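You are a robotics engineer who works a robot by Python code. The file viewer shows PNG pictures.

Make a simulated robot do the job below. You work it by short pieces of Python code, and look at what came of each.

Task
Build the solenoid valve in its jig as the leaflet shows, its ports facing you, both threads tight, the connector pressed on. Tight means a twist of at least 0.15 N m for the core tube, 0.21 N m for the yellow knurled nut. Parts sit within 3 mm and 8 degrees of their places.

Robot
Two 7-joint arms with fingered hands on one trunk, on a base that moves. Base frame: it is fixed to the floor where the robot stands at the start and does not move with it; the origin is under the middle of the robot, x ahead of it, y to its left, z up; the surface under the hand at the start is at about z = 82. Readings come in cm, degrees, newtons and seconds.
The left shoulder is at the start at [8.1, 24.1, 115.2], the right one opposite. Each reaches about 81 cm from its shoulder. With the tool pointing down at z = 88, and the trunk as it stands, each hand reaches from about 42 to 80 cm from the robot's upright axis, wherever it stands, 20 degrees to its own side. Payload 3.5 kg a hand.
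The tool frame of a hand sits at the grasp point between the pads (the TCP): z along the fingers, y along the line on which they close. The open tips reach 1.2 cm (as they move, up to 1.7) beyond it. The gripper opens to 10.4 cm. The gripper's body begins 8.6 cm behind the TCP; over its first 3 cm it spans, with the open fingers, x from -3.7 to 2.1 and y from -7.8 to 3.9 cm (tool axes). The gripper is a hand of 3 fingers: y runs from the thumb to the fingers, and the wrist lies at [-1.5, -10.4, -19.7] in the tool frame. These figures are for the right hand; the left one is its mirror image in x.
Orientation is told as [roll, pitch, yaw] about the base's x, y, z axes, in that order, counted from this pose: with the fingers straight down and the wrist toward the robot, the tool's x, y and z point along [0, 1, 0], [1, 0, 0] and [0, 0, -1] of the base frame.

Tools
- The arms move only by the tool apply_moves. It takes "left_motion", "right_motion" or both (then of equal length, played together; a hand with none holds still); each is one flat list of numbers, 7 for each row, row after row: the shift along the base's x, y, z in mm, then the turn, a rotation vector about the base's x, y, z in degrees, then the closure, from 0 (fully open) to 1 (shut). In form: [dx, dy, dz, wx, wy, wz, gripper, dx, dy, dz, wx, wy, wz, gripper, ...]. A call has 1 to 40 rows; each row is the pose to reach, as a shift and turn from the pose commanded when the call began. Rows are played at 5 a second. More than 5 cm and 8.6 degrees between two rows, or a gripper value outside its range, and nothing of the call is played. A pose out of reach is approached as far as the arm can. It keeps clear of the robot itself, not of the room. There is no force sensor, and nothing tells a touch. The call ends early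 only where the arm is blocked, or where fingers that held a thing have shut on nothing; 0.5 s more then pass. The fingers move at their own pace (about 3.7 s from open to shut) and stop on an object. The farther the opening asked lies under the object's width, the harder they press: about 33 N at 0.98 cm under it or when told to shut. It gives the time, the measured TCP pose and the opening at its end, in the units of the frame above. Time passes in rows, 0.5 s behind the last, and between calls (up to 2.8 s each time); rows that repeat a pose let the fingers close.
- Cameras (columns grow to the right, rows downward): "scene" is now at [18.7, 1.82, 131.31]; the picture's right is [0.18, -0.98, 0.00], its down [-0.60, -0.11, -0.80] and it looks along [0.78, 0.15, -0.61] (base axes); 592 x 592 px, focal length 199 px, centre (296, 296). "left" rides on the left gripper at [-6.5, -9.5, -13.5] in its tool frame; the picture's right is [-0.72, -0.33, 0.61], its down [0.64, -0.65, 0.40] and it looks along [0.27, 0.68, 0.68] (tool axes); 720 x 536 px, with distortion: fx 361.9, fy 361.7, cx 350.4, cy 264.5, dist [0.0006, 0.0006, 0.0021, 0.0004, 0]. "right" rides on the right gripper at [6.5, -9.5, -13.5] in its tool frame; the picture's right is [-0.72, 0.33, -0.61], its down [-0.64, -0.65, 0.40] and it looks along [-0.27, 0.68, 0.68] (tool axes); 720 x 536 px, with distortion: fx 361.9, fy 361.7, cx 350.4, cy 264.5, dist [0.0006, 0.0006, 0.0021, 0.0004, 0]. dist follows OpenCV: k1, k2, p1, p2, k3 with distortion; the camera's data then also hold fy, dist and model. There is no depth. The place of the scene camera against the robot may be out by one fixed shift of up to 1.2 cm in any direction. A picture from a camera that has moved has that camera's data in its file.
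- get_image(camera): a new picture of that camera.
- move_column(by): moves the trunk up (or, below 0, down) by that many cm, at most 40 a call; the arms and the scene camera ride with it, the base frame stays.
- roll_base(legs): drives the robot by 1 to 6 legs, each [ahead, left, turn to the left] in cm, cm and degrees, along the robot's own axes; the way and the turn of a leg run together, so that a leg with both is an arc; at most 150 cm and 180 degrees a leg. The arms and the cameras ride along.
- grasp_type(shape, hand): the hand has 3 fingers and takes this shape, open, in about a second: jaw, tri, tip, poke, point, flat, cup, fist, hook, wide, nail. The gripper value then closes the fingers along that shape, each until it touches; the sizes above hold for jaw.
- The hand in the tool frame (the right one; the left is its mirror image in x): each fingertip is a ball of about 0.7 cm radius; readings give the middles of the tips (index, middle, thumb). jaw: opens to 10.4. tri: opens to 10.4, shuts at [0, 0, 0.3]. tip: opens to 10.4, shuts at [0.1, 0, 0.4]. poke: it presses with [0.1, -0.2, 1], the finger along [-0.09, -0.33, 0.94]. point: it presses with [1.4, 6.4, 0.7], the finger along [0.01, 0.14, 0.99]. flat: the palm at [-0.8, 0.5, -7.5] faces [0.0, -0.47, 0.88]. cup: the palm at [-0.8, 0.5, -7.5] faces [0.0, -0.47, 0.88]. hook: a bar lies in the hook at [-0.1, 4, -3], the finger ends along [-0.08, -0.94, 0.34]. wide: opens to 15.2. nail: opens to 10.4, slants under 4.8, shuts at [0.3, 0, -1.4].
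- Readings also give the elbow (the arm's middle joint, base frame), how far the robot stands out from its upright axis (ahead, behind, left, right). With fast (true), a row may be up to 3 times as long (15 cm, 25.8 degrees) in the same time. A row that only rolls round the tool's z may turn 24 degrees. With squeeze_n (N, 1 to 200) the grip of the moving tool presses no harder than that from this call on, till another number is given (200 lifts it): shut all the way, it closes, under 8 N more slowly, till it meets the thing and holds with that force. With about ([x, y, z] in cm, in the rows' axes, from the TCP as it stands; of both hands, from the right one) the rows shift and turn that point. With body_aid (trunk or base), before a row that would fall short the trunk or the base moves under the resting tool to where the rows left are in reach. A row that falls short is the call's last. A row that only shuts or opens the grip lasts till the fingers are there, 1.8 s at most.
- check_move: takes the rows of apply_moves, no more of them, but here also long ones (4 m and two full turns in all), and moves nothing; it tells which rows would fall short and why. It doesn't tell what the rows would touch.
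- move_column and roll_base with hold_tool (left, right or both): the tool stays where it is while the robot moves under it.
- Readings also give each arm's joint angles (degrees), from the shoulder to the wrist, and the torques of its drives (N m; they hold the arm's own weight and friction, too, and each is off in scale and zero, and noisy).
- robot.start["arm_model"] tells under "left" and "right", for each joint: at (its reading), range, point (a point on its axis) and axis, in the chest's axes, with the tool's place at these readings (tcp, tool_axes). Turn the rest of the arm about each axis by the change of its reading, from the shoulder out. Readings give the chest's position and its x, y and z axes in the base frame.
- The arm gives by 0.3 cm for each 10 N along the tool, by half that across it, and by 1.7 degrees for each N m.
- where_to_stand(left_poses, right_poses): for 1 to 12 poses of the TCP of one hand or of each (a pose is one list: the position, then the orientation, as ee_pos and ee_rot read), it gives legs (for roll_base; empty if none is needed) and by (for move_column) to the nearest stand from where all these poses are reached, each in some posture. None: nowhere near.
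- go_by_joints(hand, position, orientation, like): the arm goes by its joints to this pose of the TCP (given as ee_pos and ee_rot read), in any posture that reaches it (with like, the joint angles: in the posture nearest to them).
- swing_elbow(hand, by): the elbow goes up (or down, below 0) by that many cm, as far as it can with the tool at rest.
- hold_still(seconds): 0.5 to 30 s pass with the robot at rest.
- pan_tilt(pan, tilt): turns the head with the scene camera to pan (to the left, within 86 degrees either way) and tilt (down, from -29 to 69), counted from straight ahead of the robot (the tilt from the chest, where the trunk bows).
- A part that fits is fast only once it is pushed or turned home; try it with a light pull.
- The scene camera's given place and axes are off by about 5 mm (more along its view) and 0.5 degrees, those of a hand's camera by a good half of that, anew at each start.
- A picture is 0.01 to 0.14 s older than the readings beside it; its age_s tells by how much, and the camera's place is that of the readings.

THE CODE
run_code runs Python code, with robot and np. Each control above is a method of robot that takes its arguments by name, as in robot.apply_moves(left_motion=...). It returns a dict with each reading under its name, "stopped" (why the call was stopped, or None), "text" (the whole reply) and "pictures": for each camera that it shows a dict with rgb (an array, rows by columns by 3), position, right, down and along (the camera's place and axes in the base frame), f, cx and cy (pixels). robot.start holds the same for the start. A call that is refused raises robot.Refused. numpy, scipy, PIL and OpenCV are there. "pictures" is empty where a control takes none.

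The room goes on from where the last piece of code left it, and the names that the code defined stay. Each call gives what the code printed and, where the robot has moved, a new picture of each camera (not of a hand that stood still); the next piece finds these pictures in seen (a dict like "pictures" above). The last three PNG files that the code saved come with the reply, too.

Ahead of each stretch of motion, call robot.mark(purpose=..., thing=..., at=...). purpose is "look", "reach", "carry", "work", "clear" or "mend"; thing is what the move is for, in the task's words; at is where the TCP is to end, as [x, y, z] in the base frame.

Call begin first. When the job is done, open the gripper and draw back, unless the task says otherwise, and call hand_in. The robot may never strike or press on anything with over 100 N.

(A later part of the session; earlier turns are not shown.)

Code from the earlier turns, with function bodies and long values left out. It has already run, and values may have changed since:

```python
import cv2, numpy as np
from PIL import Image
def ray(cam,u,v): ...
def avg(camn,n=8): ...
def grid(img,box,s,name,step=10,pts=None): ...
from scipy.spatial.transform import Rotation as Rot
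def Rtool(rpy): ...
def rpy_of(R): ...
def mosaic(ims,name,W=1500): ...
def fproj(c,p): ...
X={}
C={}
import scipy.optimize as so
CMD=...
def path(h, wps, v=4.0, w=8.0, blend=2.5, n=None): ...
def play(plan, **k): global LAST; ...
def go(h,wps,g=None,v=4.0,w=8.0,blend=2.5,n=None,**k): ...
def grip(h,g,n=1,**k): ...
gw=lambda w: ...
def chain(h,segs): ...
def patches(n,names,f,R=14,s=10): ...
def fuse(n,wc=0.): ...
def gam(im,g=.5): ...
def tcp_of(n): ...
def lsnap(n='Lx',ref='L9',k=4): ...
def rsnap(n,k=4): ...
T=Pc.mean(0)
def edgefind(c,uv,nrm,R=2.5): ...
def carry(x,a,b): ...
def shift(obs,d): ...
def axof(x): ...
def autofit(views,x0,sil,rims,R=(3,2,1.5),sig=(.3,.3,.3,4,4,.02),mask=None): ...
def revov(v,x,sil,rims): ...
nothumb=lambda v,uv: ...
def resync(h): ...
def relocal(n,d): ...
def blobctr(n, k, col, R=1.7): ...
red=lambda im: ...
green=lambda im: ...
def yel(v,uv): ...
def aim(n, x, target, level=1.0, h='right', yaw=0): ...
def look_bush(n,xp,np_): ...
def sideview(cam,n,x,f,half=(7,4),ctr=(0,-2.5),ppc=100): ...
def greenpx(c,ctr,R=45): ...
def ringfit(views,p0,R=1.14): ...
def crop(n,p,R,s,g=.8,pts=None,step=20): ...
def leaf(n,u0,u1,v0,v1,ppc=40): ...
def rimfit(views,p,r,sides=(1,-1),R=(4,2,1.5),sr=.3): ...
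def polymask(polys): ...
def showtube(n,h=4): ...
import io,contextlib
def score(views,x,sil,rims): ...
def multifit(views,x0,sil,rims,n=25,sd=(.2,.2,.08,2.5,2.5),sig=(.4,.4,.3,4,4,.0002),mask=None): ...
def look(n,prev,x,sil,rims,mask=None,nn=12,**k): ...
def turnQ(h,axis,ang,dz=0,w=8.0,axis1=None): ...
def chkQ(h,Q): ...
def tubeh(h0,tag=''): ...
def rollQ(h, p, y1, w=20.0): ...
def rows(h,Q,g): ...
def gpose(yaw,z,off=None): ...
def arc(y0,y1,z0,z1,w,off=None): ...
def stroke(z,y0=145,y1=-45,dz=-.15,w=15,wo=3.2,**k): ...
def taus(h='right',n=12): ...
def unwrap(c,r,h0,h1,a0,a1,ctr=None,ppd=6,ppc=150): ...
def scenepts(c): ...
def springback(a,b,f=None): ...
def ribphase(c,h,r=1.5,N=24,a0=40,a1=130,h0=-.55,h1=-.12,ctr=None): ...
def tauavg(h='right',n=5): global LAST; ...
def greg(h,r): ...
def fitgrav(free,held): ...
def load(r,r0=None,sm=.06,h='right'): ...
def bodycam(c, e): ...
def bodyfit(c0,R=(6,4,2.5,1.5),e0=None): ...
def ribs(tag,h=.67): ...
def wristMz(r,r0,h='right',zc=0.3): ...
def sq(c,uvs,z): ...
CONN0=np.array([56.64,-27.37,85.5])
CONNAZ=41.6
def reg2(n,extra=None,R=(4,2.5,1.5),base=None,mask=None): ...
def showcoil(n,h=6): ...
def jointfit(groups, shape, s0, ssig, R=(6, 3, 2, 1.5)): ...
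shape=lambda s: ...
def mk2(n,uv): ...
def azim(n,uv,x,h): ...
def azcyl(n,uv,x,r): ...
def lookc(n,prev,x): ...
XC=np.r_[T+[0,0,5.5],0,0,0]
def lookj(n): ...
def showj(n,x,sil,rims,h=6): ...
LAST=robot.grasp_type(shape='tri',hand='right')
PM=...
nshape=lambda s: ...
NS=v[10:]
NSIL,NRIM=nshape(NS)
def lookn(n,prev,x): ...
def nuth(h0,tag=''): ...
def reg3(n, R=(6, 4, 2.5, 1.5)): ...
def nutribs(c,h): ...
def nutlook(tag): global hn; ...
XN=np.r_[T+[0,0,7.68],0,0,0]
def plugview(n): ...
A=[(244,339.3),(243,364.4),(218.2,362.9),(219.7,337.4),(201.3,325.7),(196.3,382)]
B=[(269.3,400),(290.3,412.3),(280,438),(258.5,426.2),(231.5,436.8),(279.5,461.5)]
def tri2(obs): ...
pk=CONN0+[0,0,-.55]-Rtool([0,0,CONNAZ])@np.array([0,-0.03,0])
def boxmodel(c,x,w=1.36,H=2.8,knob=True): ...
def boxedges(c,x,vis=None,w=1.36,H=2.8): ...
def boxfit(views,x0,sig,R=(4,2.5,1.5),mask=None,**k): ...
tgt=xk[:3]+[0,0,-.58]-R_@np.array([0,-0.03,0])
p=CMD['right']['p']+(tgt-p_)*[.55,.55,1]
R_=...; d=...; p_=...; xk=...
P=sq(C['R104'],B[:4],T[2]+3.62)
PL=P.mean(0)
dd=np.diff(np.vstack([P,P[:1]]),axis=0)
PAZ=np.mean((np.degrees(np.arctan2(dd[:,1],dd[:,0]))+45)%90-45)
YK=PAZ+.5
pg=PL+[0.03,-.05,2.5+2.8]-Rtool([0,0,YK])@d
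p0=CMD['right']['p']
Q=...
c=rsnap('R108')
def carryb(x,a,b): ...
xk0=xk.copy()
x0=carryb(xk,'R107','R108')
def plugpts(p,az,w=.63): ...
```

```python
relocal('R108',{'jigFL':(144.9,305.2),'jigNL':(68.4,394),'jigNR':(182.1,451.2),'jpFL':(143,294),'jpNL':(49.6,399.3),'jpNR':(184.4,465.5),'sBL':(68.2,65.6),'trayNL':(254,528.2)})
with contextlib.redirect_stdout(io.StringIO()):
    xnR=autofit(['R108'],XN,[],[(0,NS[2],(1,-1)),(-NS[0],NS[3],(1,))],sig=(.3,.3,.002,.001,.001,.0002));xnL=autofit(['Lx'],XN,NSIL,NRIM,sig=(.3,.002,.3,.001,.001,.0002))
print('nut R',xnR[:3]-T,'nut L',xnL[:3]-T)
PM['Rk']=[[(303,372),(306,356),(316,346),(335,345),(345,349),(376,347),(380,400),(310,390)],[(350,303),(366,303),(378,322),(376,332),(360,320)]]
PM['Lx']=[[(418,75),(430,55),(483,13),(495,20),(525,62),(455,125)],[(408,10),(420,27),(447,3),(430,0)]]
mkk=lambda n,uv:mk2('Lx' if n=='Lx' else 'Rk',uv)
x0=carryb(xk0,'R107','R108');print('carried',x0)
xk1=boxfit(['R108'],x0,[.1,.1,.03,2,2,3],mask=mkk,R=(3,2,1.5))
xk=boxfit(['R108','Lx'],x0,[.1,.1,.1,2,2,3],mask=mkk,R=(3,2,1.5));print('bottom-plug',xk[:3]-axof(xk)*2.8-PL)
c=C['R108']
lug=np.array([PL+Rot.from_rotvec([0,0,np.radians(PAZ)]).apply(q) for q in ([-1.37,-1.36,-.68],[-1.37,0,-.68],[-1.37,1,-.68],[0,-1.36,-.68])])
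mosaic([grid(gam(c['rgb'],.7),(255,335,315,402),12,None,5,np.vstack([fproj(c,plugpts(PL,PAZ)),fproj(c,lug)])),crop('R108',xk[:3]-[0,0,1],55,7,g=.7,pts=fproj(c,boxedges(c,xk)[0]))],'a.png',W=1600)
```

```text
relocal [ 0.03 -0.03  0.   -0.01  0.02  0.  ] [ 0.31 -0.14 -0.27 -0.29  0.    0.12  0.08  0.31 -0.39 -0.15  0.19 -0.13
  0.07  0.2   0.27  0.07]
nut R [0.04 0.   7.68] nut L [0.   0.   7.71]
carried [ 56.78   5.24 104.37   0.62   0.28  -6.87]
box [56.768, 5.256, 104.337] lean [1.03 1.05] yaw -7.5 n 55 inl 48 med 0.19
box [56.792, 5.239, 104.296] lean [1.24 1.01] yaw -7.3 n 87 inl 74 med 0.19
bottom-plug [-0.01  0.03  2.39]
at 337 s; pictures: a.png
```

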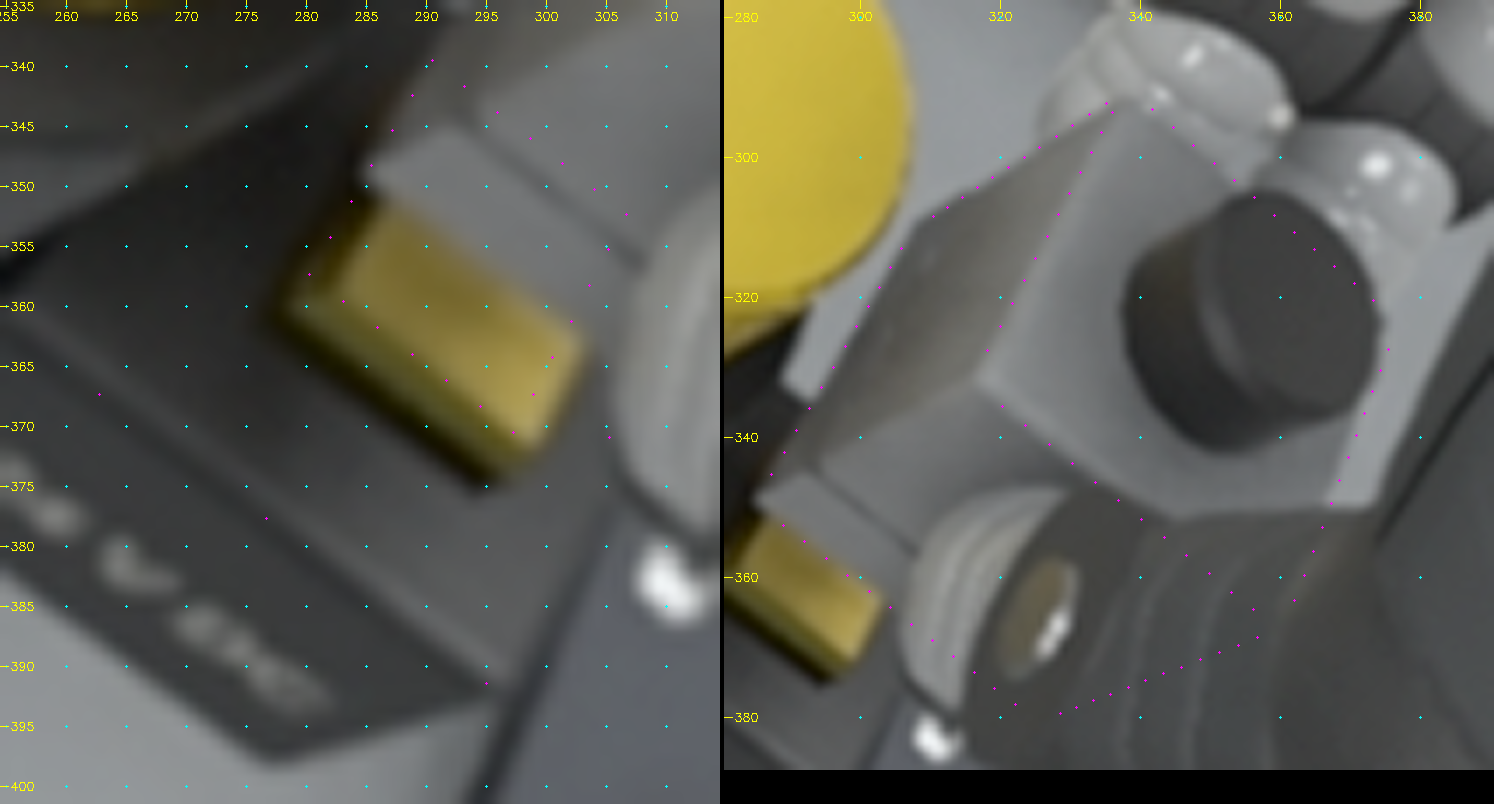

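```python
P2=sq(c,[(282.2,358.2),(298.8,371.2)],T[2]+3.62);PL2=P2.mean(0)+Rot.from_rotvec([0,0,np.radians(PAZ)]).apply([.625,0,0]);print(PL2-PL)
sq(c,[(256,360.5),(297,392.7)],T[2]+2.94)
# keep this view as the reference: later views are tied to it by the nut, coil and body
C['R108s']=dict(C['R108']);EXR=[(XC,[(-3.8,-.6,2.17)],[(0,2.166,(1,))]),(XN,[],[(0,NS[2],(1,-1)),(-NS[0],NS[3],(1,))])]
e108=reg2('R108',EXR);C['R108']=C['R108s']
def unbody(c,e):
    D=Rot.from_rotvec(np.radians(e[3:6]));o=dict(c);o['position']=T+e[:3]+D.apply(c['position']-T)
    for k in('right','down','along'): o[k]=D.apply(c[k])
    return o
def lookk(n,prev,x,sz=.03):
    rsnap(n);C[n]=bodycam(C[n],e108);reg2(n,EXR);C[n]=unbody(C[n],e108)
    x0=carryb(x,prev,n);x=boxfit([n],x0,[.1,.1,sz,2,2,3],mask=mkk,R=(4,2,1.5));print('carried',x0[:3]-axof(x0)*2.8-PL2,'bottom-plug',x[:3]-axof(x)*2.8-PL2);return x
pc,o=aim('R108',xk,PL2+[0,0.01,3.1],level=.7,yaw=.5);print(pc,o)
p0=CMD['right']['p']
go('right',[(np.r_[pc[:2],p0[2]-.5],o),(pc,o)],v=.6,blend=.1);r0=LAST
xk=lookk('R109','R108',xk);load(LAST)
def showk(n):
    c=C[n];lug=np.array([PL2+Rot.from_rotvec([0,0,np.radians(PAZ)]).apply([-1.37,t,-.68]) for t in np.linspace(-1.36,1.5,10)])
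    mosaic([crop(n,PL2+[0,0.5,0.5],70,7,g=.7,pts=np.vstack([fproj(c,boxedges(c,xk)[0]),fproj(c,lug)]))],'a.png',W=1600)
showk('R109')
```

```text
z 99.10290082935764 ctr [56.13  5.12 99.1 ] len [1.24] az [-97.41]
[ 0.01 -0.12  0.  ]
z 98.42290082935763 ctr [55.43  5.34 98.42] len [3.04] az [-98.22]
R108 body seen at [-0.03  0.02  0.09  0.06 -0.02 -1.76] n 196 inl 149 med 0.34
[ 56.59   4.88 101.65] [ 0.8  -0.78 -5.88]
right t 339.0 cmd [ 56.59   4.88 101.65] [ 0.8  -0.78 -5.88] err [-0.1   0.06  0.17] [-0.1   0.18 -0.22] w 2.32 stopped None
   tips [[0.95, 1.9, 0.31], [-0.81, 1.9, 0.42], [0.02, -1.75, 0.23]] q [123.7, 3.3, -100.9, 104.4, 74.6, -85.4, 108.5] tau [10.23, 2.18, 4.71, -0.61, -0.63, 0.05, -0.12] chest [ 16.03   0.05 115.73]
R109 body seen at [-0.02  0.04  0.03  0.05 -0.   -0.21] n 189 inl 141 med 0.30
box [56.713, 4.97, 102.215] lean [ 0.83 -0.13] yaw -7.5 n 51 inl 46 med 0.20
carried [-0.08 -0.08  0.34] bottom-plug [-0.08 -0.07  0.31]
dtau [-0.72 -0.41 -0.04 -0.36 -0.06  0.04  0.08] hand exerts [0.828, 0.924, -1.152, -0.053, -0.01, -0.114] sd [0.33 0.33 0.39 0.06 0.05 0.05]
at 339 s; pictures: scene, right, a.png
```

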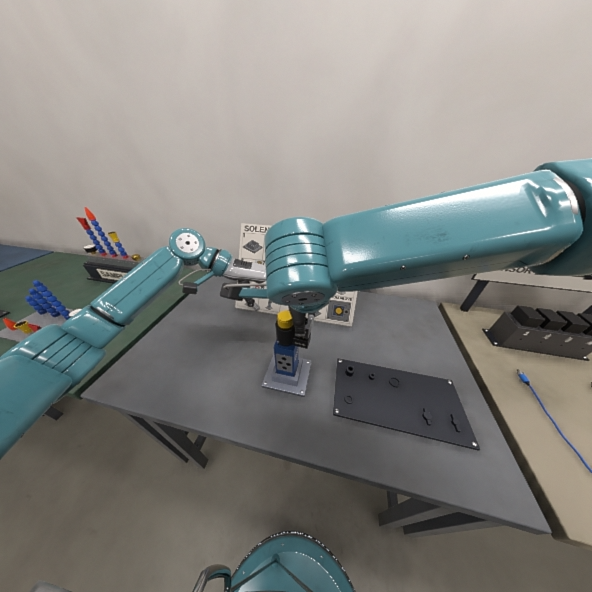

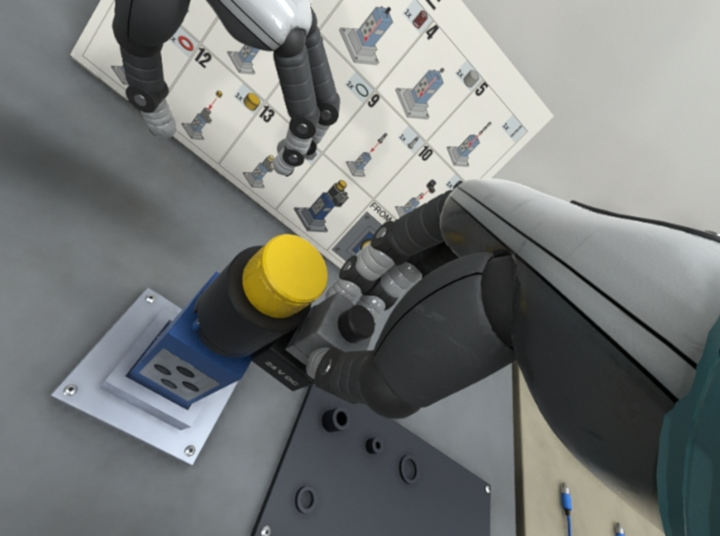

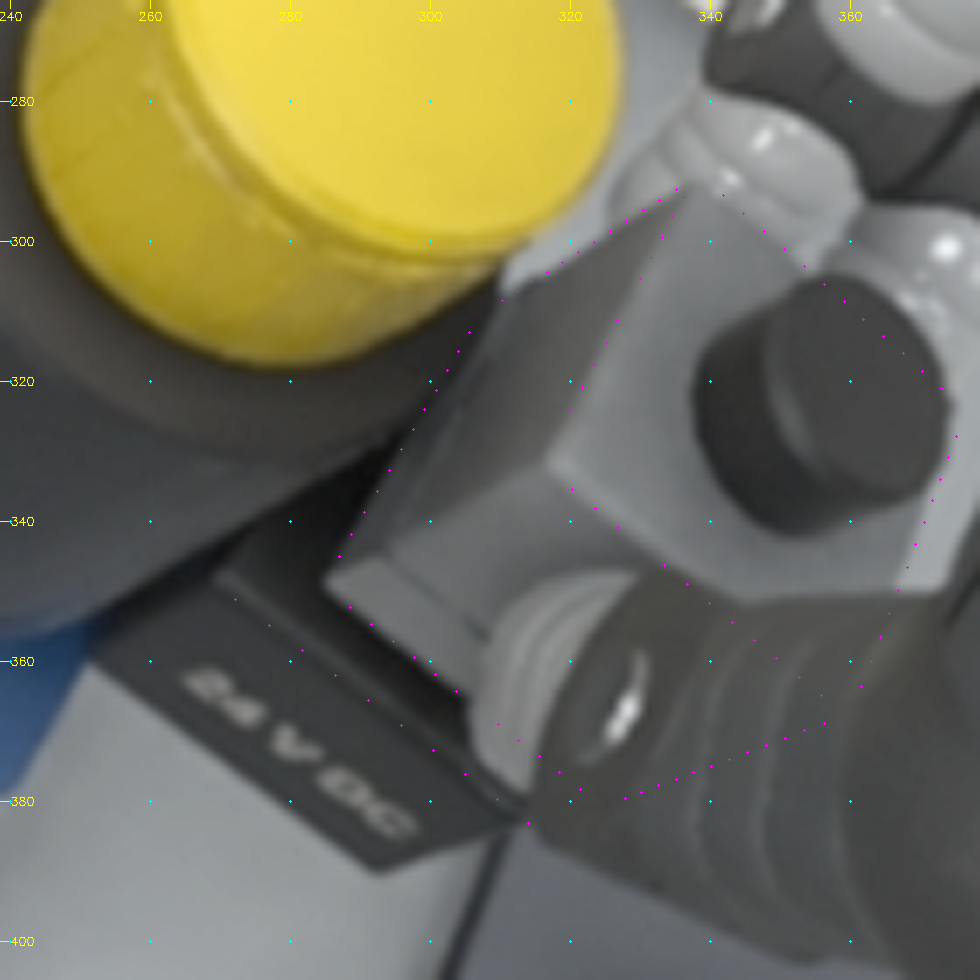

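```python
p0=CMD['right']['p'];pc=p0+[.07,.06,-.75]
robot.mark(purpose='work',thing='connector',at=(p0+[.07,.06,-1.0]).tolist())
go('right',[(np.r_[pc[:2],p0[2]-.15],None),(pc,None)],n=4,blend=.03)
xk=lookk('R110','R109',xk);load(LAST,r0);showk('R110');lsnap(ref='LA');print(reg3('Lx'))
```

```text
right t 340.0 cmd [ 56.66   4.94 100.9 ] [ 0.8  -0.78 -5.88] err [-0.05  0.07  0.35] [-0.1   0.08 -0.22] w 2.34 stopped None
   tips [[0.89, 1.93, 0.36], [-0.78, 1.88, 0.32], [0.02, -1.75, 0.23]] q [123.1, 3.1, -101.4, 104.4, 73.7, -85.2, 108.9] tau [8.65, 1.5, 3.52, 0.36, -0.17, 0.16, -0.2] chest [ 16.01   0.03 115.72]
R110 body seen at [ 0.05  0.02  0.01  0.04 -0.01  0.04] n 193 inl 144 med 0.37
box [56.781, 5.002, 101.718] lean [ 1.23 -0.21] yaw -7.7 n 48 inl 43 med 0.16
carried [-0.03 -0.01 -0.17] bottom-plug [-0.03 -0.03 -0.18]
dtau [-1.58 -0.68 -1.19  0.97  0.46  0.11 -0.08] hand exerts [-0.564, -0.126, -4.139, 0.003, -0.049, 0.061] sd [0.33 0.33 0.39 0.06 0.05 0.05]
[ 0.08  0.08  0.   -0.4   0.26 -1.49]
at 340 s; pictures: scene, right, a.png
```

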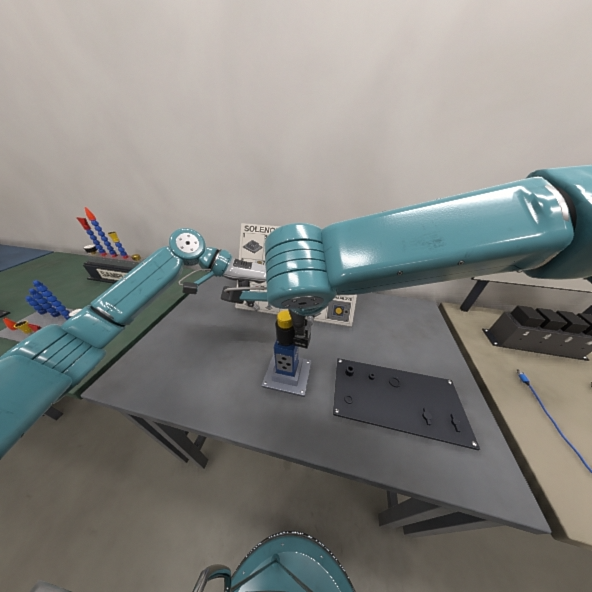

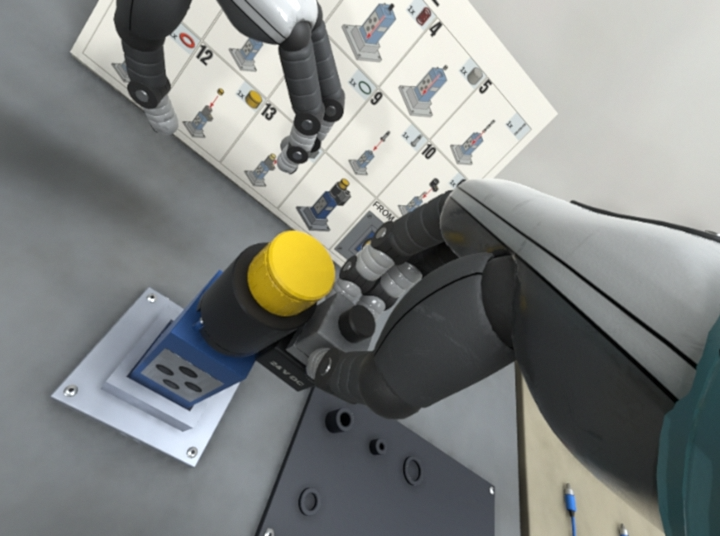

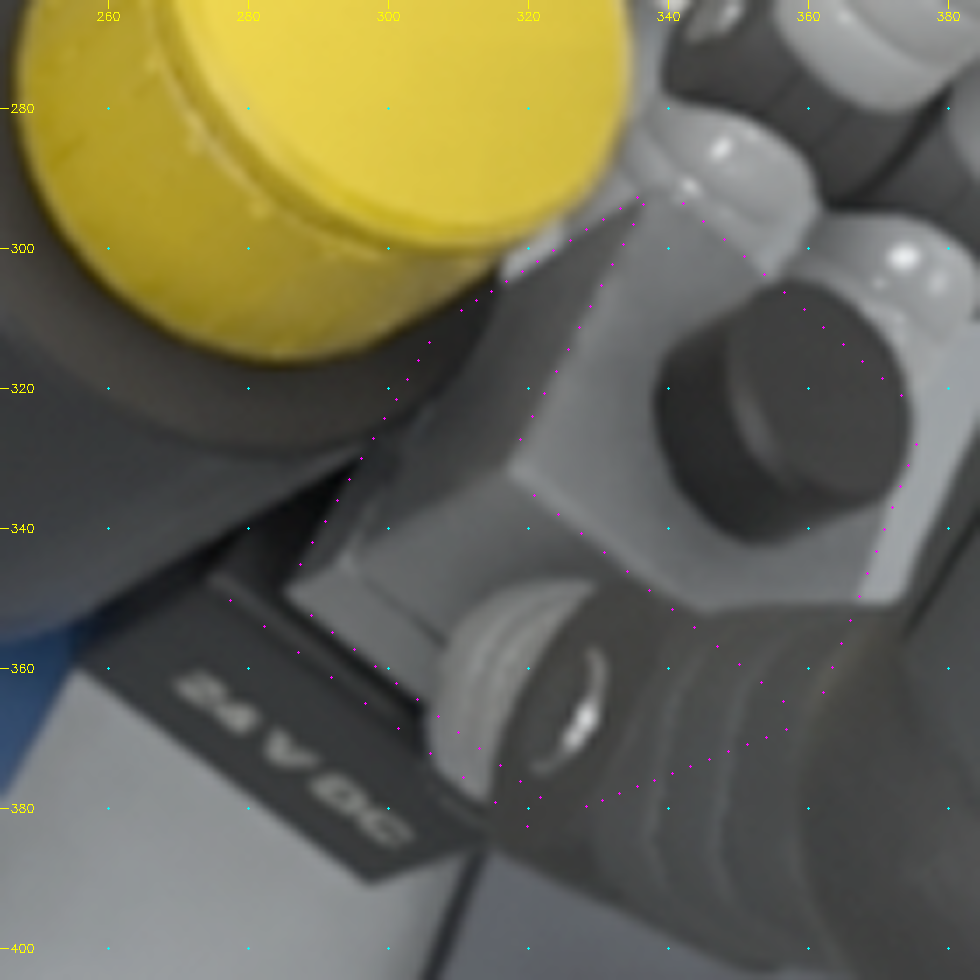

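```python
go('right',[(CMD['right']['p']+[0,0,-.65],None)],n=3)
xk=lookk('R111','R110',xk,sz=.08);load(LAST,r0);showk('R111');lsnap(ref='LA');print(reg3('Lx'))
```

```text
right t 340.7 cmd [ 56.66   4.94 100.25] [ 0.8  -0.78 -5.88] err [-0.13  0.14  0.65] [-0.1  -0.02 -0.22] w 2.38 stopped None
   tips [[0.89, 1.93, 0.36], [-0.76, 1.7, 0.25], [0.12, -1.78, 0.2]] q [122.8, 3.0, -101.6, 104.4, 73.2, -85.1, 109.3] tau [6.83, 0.89, 1.8, 0.8, 0.25, 0.38, -0.21] chest [ 16.01  -0.04 115.75]
R111 body seen at [-0.04  0.   -0.04  0.02 -0.01  0.09] n 197 inl 144 med 0.41
box [56.807, 5.005, 101.462] lean [0.88 0.21] yaw -7.7 n 42 inl 40 med 0.12
carried [-0.02 -0.01 -0.44] bottom-plug [ 0.01 -0.05 -0.44]
dtau [-3.4  -1.29 -2.91  1.41  0.88  0.33 -0.09] hand exerts [0.34, 0.48, -9.865, 0.007, -0.048, 0.053] sd [0.33 0.33 0.39 0.06 0.05 0.05]
[ 0.12  0.08  0.03 -0.38  0.3  -1.44]
at 341 s; pictures: scene, a.png
```

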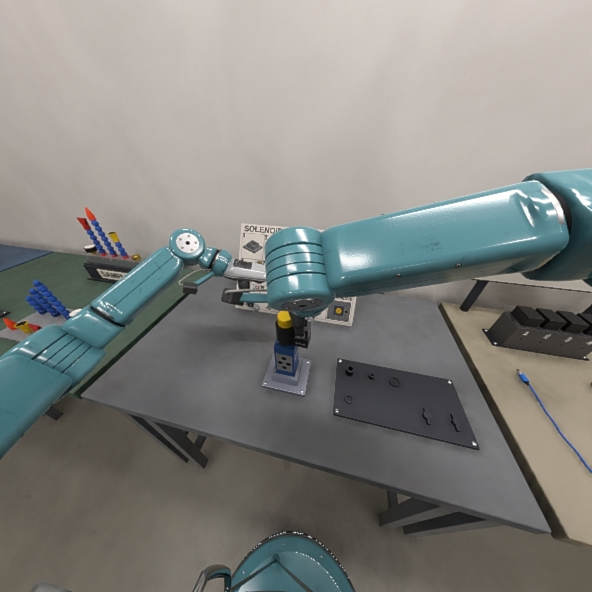

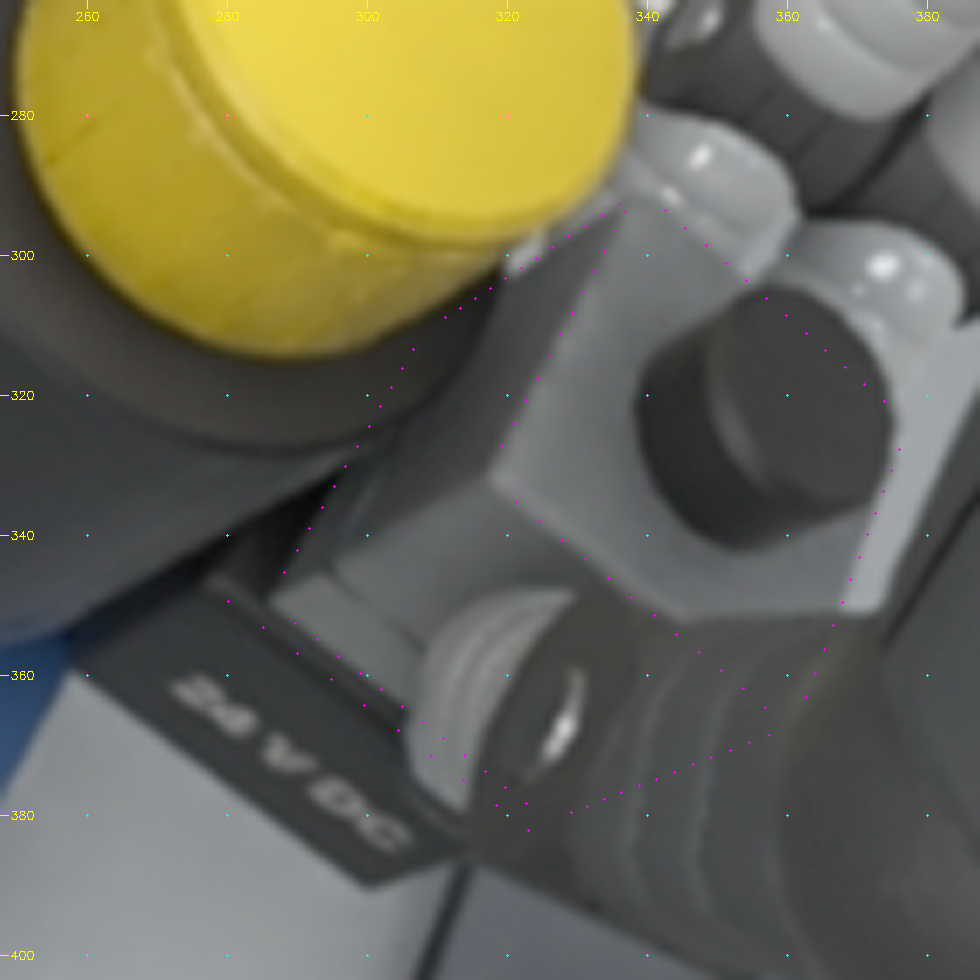

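```python
go('right',[(CMD['right']['p']+[0,0,-.7],None)],n=3)
xk=lookk('R112','R111',xk,sz=.08);load(LAST,r0);showk('R112');lsnap(ref='LA');print(reg3('Lx'))
```

```text
right t 341.7 cmd [56.66  4.94 99.55] [ 0.8  -0.78 -5.88] err [-0.11 -0.04  1.03] [ 0.1  -0.42 -0.22] w 2.43 stopped None
   tips [[0.93, 1.8, 0.33], [-0.76, 1.7, 0.25], [0.12, -1.78, 0.2]] q [122.3, 3.1, -102.0, 104.8, 72.4, -84.9, 109.8] tau [4.65, 1.13, -0.43, 1.36, 1.03, 0.34, -0.41] chest [ 15.96  -0.03 115.75]
R112 body seen at [-0.07 -0.03 -0.01  0.04 -0.01 -0.11] n 183 inl 138 med 0.31
box [56.823, 4.95, 101.114] lean [ 0.37 -0.53] yaw -7.5 n 42 inl 39 med 0.15
carried [ 0.06 -0.08 -0.83] bottom-plug [ 0.05 -0.07 -0.79]
dtau [-5.58 -1.05 -5.14  1.97  1.66  0.29 -0.29] hand exerts [0.587, -1.166, -15.925, 0.06, 0.05, 0.179] sd [0.33 0.33 0.39 0.06 0.05 0.05]
[ 0.16  0.08  0.01 -0.41  0.32 -1.44]
at 342 s; pictures: scene, right, a.png
```

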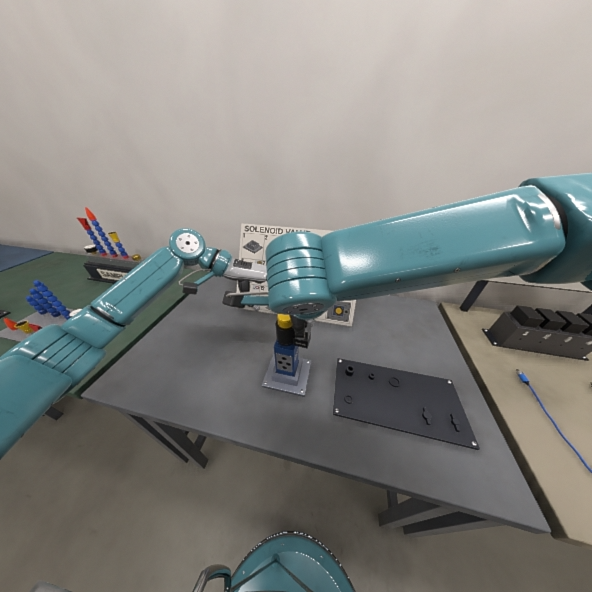

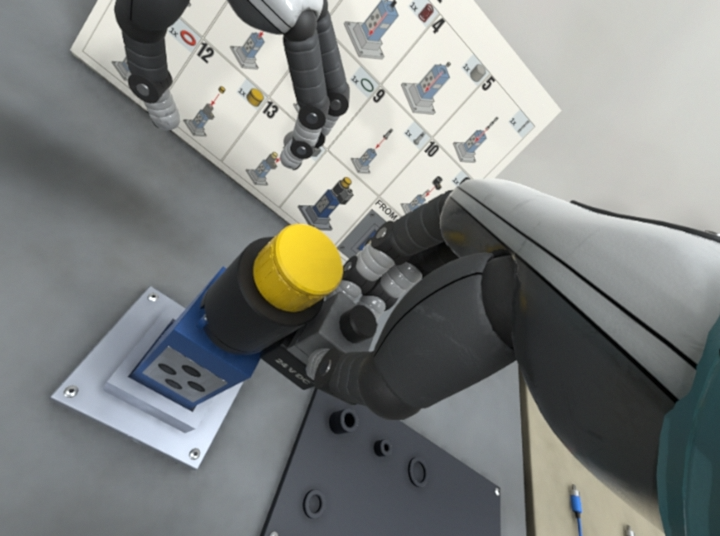

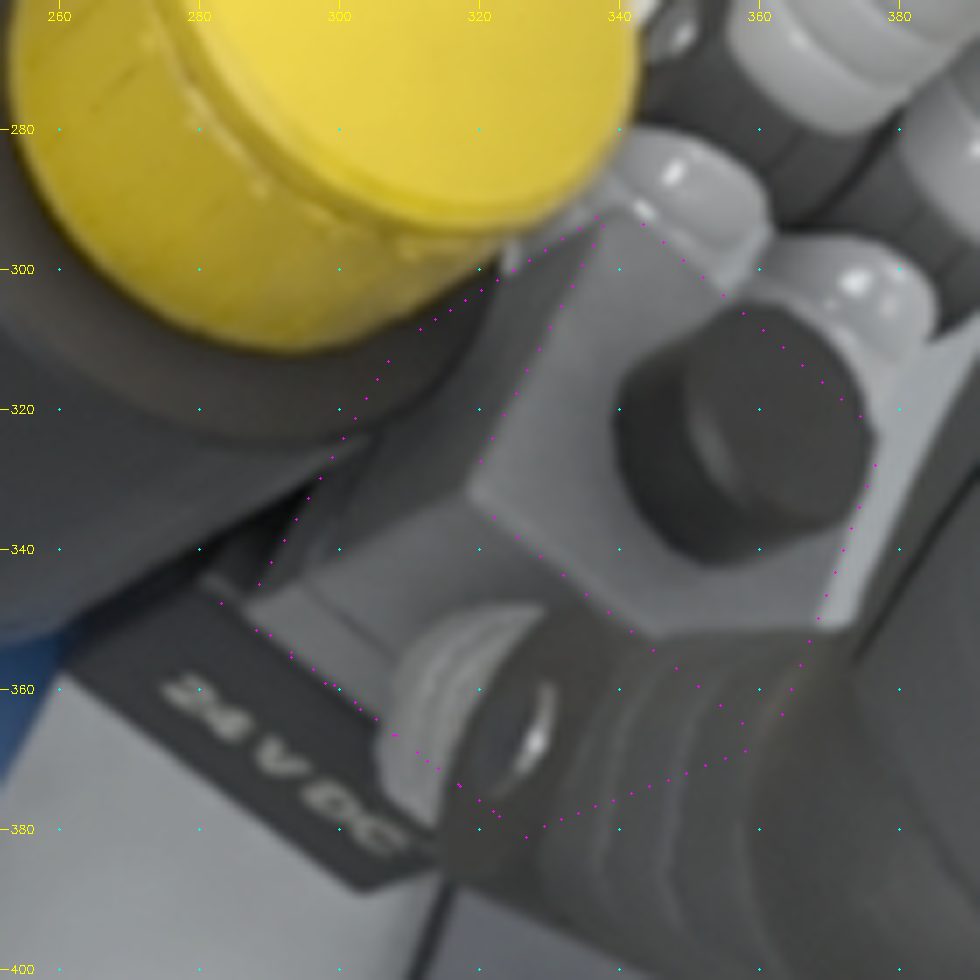

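```python
go('right',[(CMD['right']['p']+[0,0.02,-.3],None)],n=2)
xk=lookk('R113','R112',xk,sz=.08);w=load(LAST,r0);lsnap(ref='LA');print(reg3('Lx'))
zhome=LAST['right_ee_pos'][2]
go('right',[(np.r_[CMD['right']['p'][:2],zhome-.12+.42],None)],n=4)
xk=lookk('R114','R113',xk,sz=.08);w=load(LAST,r0);load(LAST);lsnap(ref='LA');print(reg3('Lx'))
mosaic([crop(n,PL2+[-1,0.5,0],45,5.5,g=.6) for n in ('R112','R113','R114')],'a.png',W=1600)
```

```text
right t 342.3 cmd [56.66  4.96 99.25] [ 0.8  -0.78 -5.88] err [-0.1  -0.01  1.28] [ 0.3  -0.52 -0.22] w 2.49 stopped None
   tips [[0.74, 1.81, 0.32], [-0.76, 1.7, 0.25], [0.02, -1.75, 0.26]] q [122.2, 3.0, -102.0, 104.7, 72.2, -84.9, 109.9] tau [2.83, -0.54, -2.05, 1.55, 1.37, 0.74, -0.35] chest [ 15.84   0.01 115.69]
R113 body seen at [-0.06 -0.07  0.05  0.05 -0.01 -0.24] n 185 inl 143 med 0.24
box [56.835, 4.996, 101.197] lean [-0.19 -1.81] yaw -2.5 n 42 inl 31 med 0.27
carried [ 0.08 -0.02 -0.84] bottom-plug [ 0.09  0.04 -0.7 ]
dtau [-7.4  -2.72 -6.76  2.16  2.    0.69 -0.23] hand exerts [1.77, 1.038, -22.157, -0.02, 0.009, 0.079] sd [0.33 0.33 0.39 0.06 0.05 0.05]
[ 0.18  0.1  -0.01 -0.41  0.4  -1.62]
right t 343.5 cmd [ 56.66   4.96 100.83] [ 0.8  -0.78 -5.88] err [-0.11  0.06 -0.13] [-0.3   0.28 -0.12] w 2.38 stopped None
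   tips [[0.78, 1.88, 0.28], [-0.8, 1.93, 0.35], [0.07, -1.71, 0.16]] q [122.4, 3.1, -101.4, 104.6, 73.2, -85.4, 109.1] tau [11.35, 2.42, 5.77, -0.52, -0.68, -0.45, -0.2] chest [ 16.05   0.01 115.69]
R114 body seen at [-0.02  0.03 -0.05  0.03 -0.01  0.04] n 188 inl 148 med 0.31
box [56.724, 5.067, 101.332] lean [-0.06 -1.21] yaw -4.1 n 48 inl 35 med 0.26
carried [-0.01 -0.   -0.47] bottom-plug [-0.03  0.08 -0.57]
dtau [ 1.12  0.24  1.06  0.09 -0.05 -0.5  -0.08] hand exerts [-2.026, -1.979, 4.457, -0.044, -0.044, 0.0] sd [0.33 0.33 0.39 0.06 0.05 0.05]
dtau [ 0.36 -0.08  0.98 -0.37 -0.12 -0.46 -0.  ] hand exerts [-1.015, -1.045, 3.169, -0.092, -0.039, -0.112] sd [0.33 0.33 0.39 0.06 0.05 0.05]
[ 0.04  0.04 -0.01 -0.21  0.22 -1.5 ]
at 344 s; pictures: scene, a.png
```

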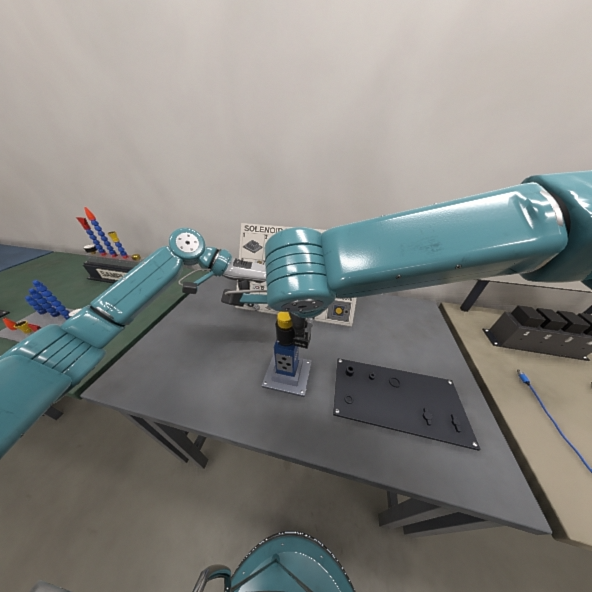

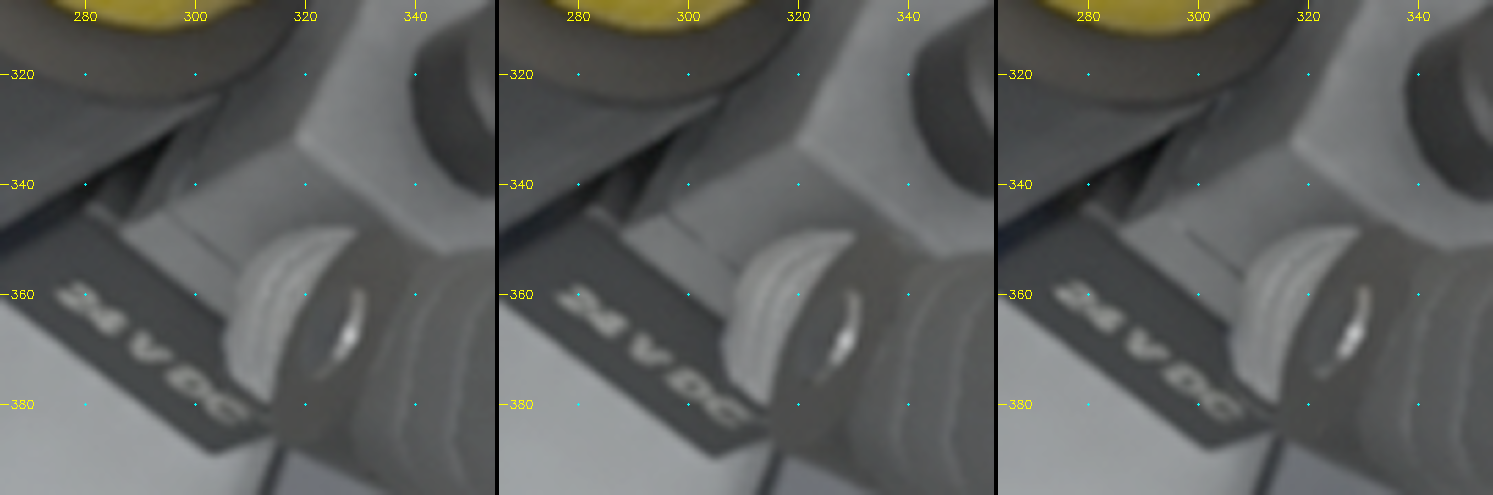

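```python
pe=np.array([54.0,-12.0,103.0])
robot.mark(purpose='clear',thing='connector',at=pe.tolist())
grip('right',gw(4.2));rsnap('R115')
p0=CMD['right']['p']
Q=path('right',[(p0+[0,-.3,5.5],[0,0,-5]),([55,-5,105.5],30),(pe,55)],v=2.5,w=7,blend=1.8)
G=np.interp(np.arange(len(Q)),[0,3,len(Q)-1],[gw(4.2),gw(4.2),0])
play({'right':(Q,G)},squeeze_n=200)
c=rsnap('R116');lsnap(ref='LA');cs=avg('scene',6)
mosaic([crop('R115',PL2+[-1,0.5,0],45,5,g=.6),crop('R116',T+[0,-1,-1],150,3,g=.7,step=50),grid(gam(cs['rgb'],.7),(255,300,325,400),8,None,50)],'a.png',W=2000)
patches('R116',['jigFR','jigNL','jigNR','jpFR','jpNL','jpNR','trayNL','trayFL','tcFL','sBL'],'b.png')
```

```text
right t 345.0 cmd [ 56.66   4.96 100.83] [ 0.8  -0.78 -5.88] err [ 0.    0.1  -0.04] [-0.2   0.28 -0.22] w 4.25 stopped None
   tips [[0.79, 2.83, 0.4], [-0.88, 2.8, 0.35], [0.05, -2.82, 0.28]] q [122.5, 3.1, -101.3, 104.5, 73.3, -85.5, 109.1] tau [10.74, 2.01, 5.05, -0.48, -0.58, 0.0, -0.21] chest [ 16.04  -0.01 115.71]
right t 348.1 cmd [ 54. -12. 103.] [ 0.  0. 55.] err [ 0.   -0.12  0.19] [ 0.1 -0.2  0. ] w 10.23 stopped None
   tips [[0.81, 5.86, 0.34], [-0.84, 5.87, 0.42], [0.01, -5.91, 0.17]] q [117.1, 54.0, -94.5, 124.4, 92.8, -56.4, 18.4] tau [8.8, -0.8, 5.15, -0.14, -0.18, 0.83, -0.13] chest [ 16.06  -0.01 115.72]
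at 348 s; pictures: scene, right, a.png, b.png
```

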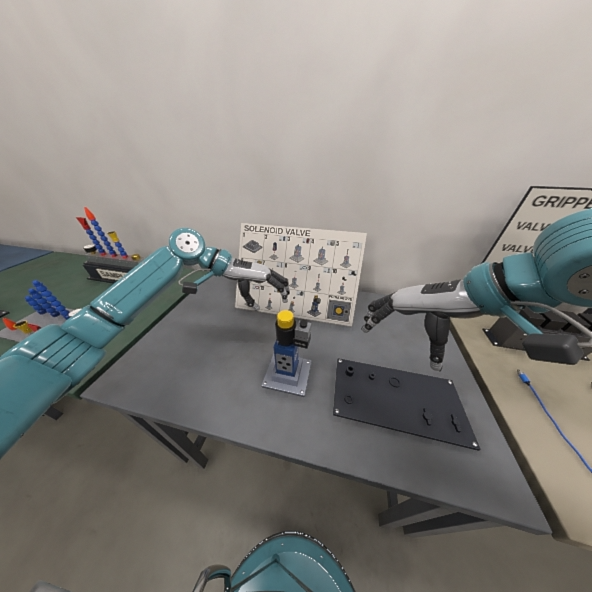

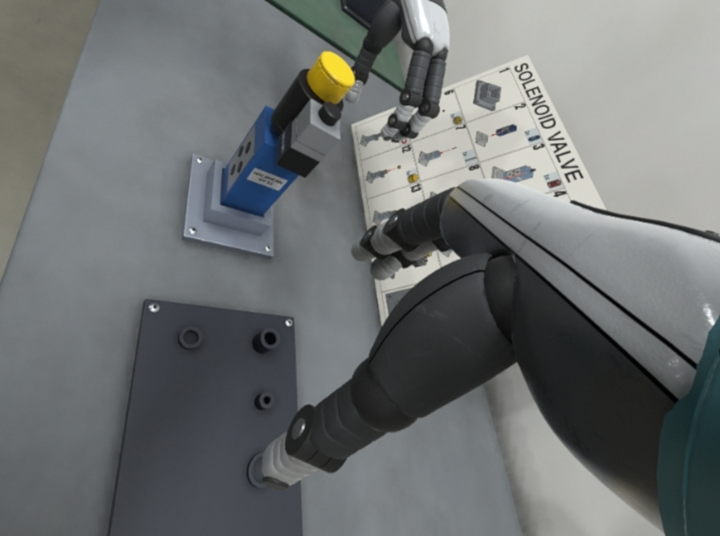

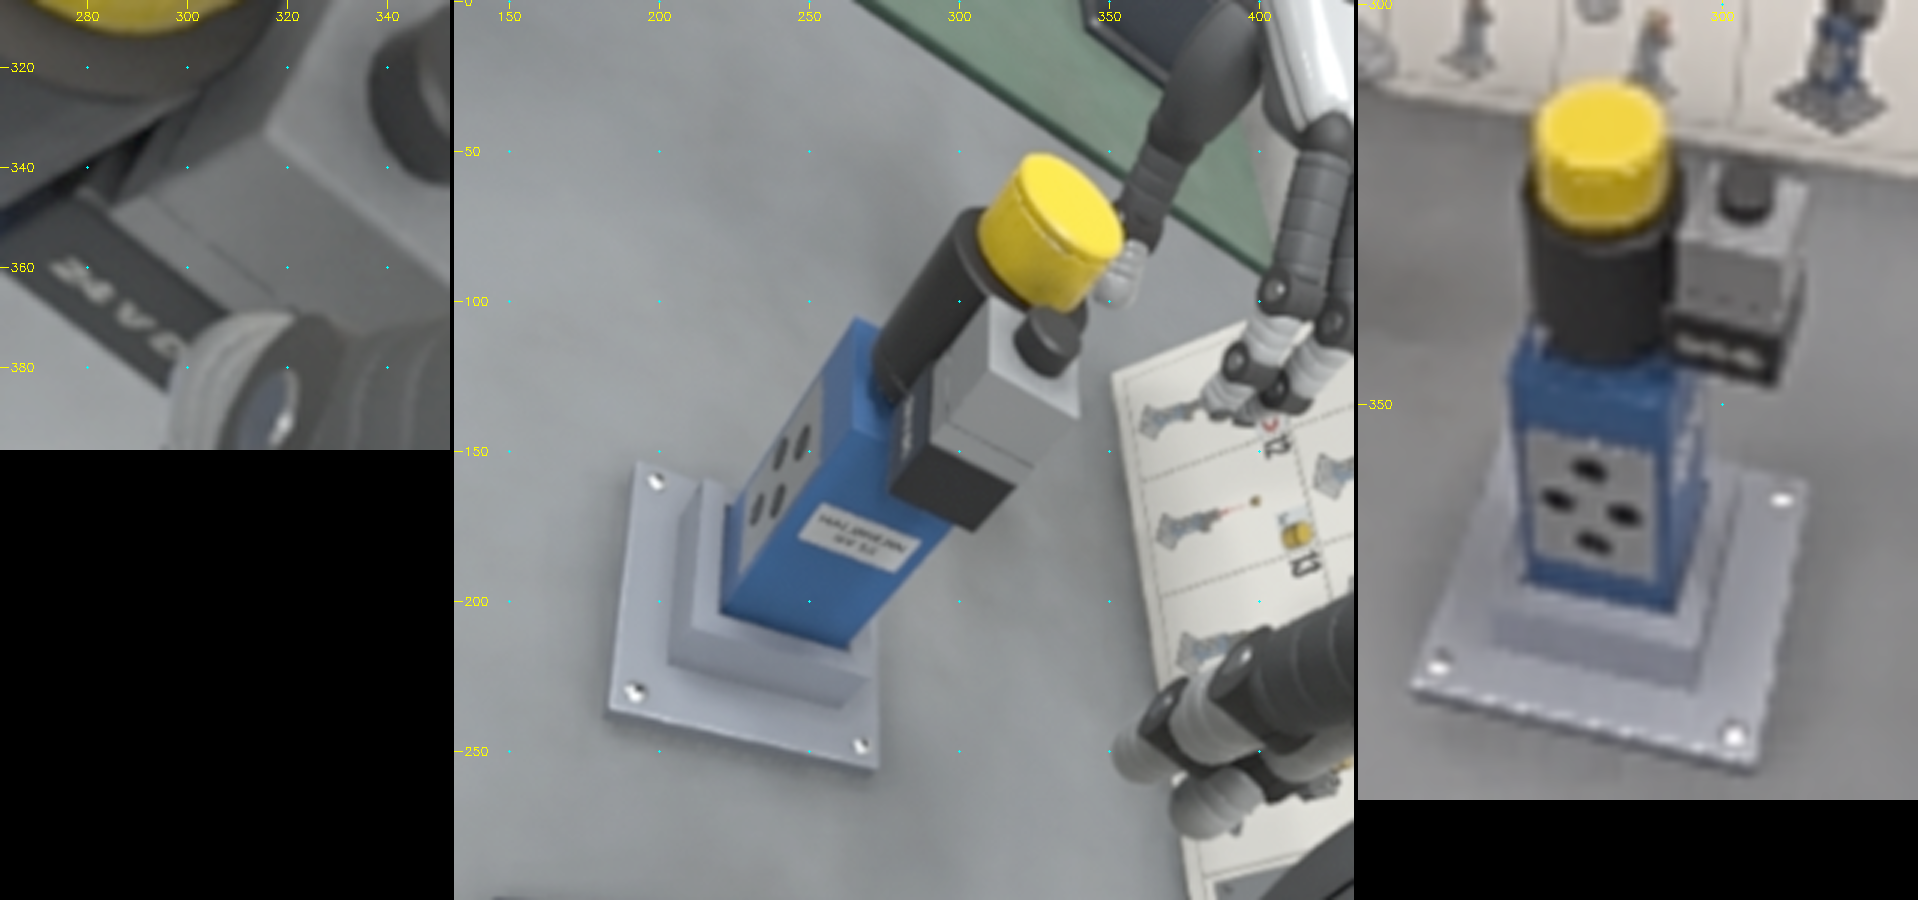

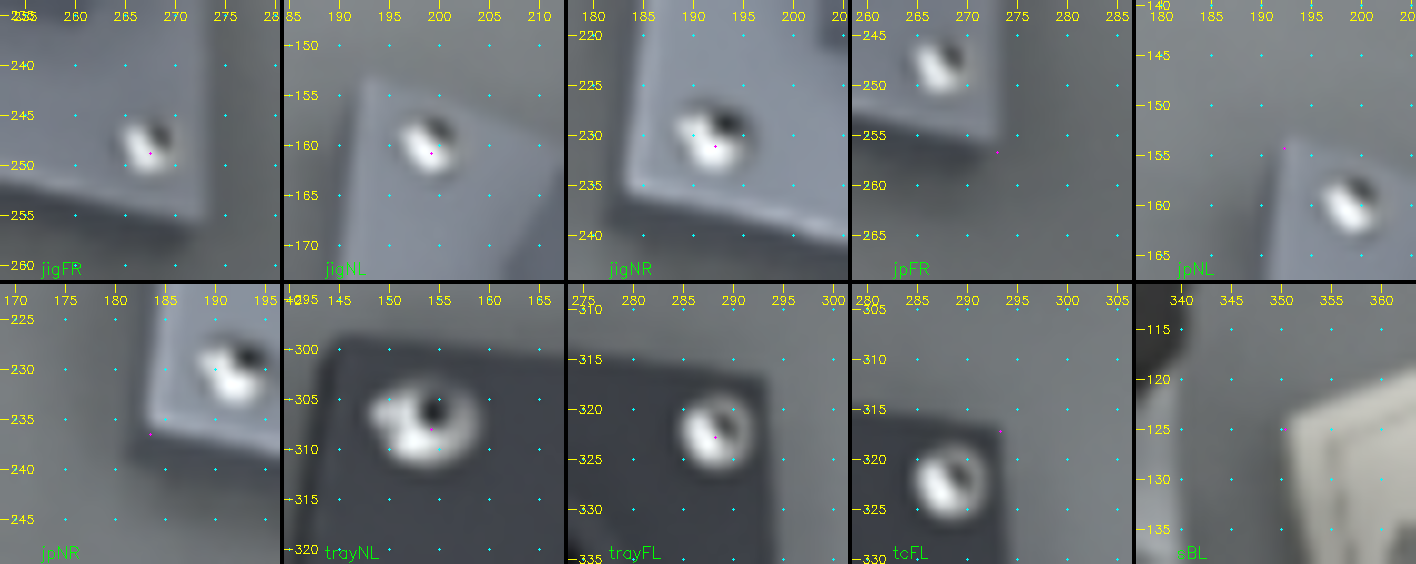

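```python
relocal('R116',{'jigFR':(267.4,248),'jigNL':(199,159.9),'jigNR':(192.4,230.3),'jpFR':(273.2,256),'jpNL':(192.4,153),'jpNR':(183,236),'trayNL':(153.7,307.4),'trayFL':(288.4,322.3),'tcFL':(293.4,316.8),'sBL':(350.4,124.3)})
xf=boxfit(['R116'],np.r_[PL2+[0,0,2.12],0,0,-7],[.2,.2,.02,.01,.01,3],R=(4,2,1.5));print('connector off its ideal place in the jig',xf[:2]-T[:2]-[-.2,-3.78],'yaw off',xf[5]+2.67)
with contextlib.redirect_stdout(io.StringIO()): xnR=autofit(['R116'],XN,NSIL,NRIM,sig=(.3,.3,.002,.001,.001,.0002))
print('nut off jig axis',xnR[:2]-T[:2]-[-.02,.04]);print('body (left cam)',reg3('Lx'))
pl=np.array([62.0,31.0,104.0])
robot.mark(purpose='clear',thing='solenoid valve',at=pl.tolist())
Q=path('left',[(CMD['left']['p']+[0,7,3.5],[0,-16,-70]),(pl,[0,-8,-55])],v=2.2,w=6,blend=3)
if chkQ('left',Q): play({'left':(Q,0.)})
cs=avg('scene',6);Image.fromarray(np.hstack([cv2.resize(np.ascontiguousarray(i[200:480,200:520]),None,fx=2.4,fy=2.4,interpolation=cv2.INTER_CUBIC) for i in (C['S1']['rgb'],cs['rgb'])])).save('a.png')
```

```text
relocal [-0.01  0.05  0.06 -0.04 -0.   -0.01] [ 0.09  0.18  0.07  0.1  -0.29  0.03 -0.19  0.06 -0.24  0.45  0.32 -0.22
  0.27 -0.1  -0.15 -0.11 -0.06 -0.13  0.04  0.11]
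box [56.811, 5.281, 101.246] lean [ 0. -0.] yaw -6.4 n 90 inl 76 med 0.21
connector off its ideal place in the jig [-0.09  0.23] yaw off -3.7247847868034922
nut off jig axis [0.18 0.24]
body (left cam) [ 0.03  0.04  0.02 -0.22  0.11 -0.95]
every row is in reach
left t 350.4 cmd [ 62.  31. 104.] [  0.  -8. -55.] err [0.13 0.   0.03] [ 0.3  0.  -0.2] w 9.89 stopped None
   tips [[-0.65, 5.79, 0.32], [1.13, 5.9, 0.44], [0.02, -5.99, 0.19]] q [67.6, 63.4, -33.5, 97.7, 99.7, -78.1, -27.4] tau [9.96, 3.88, 5.71, 0.95, 0.41, 0.49, -0.15] chest [ 16.02  -0.01 115.72]
at 350 s; pictures: scene, left, a.png
```

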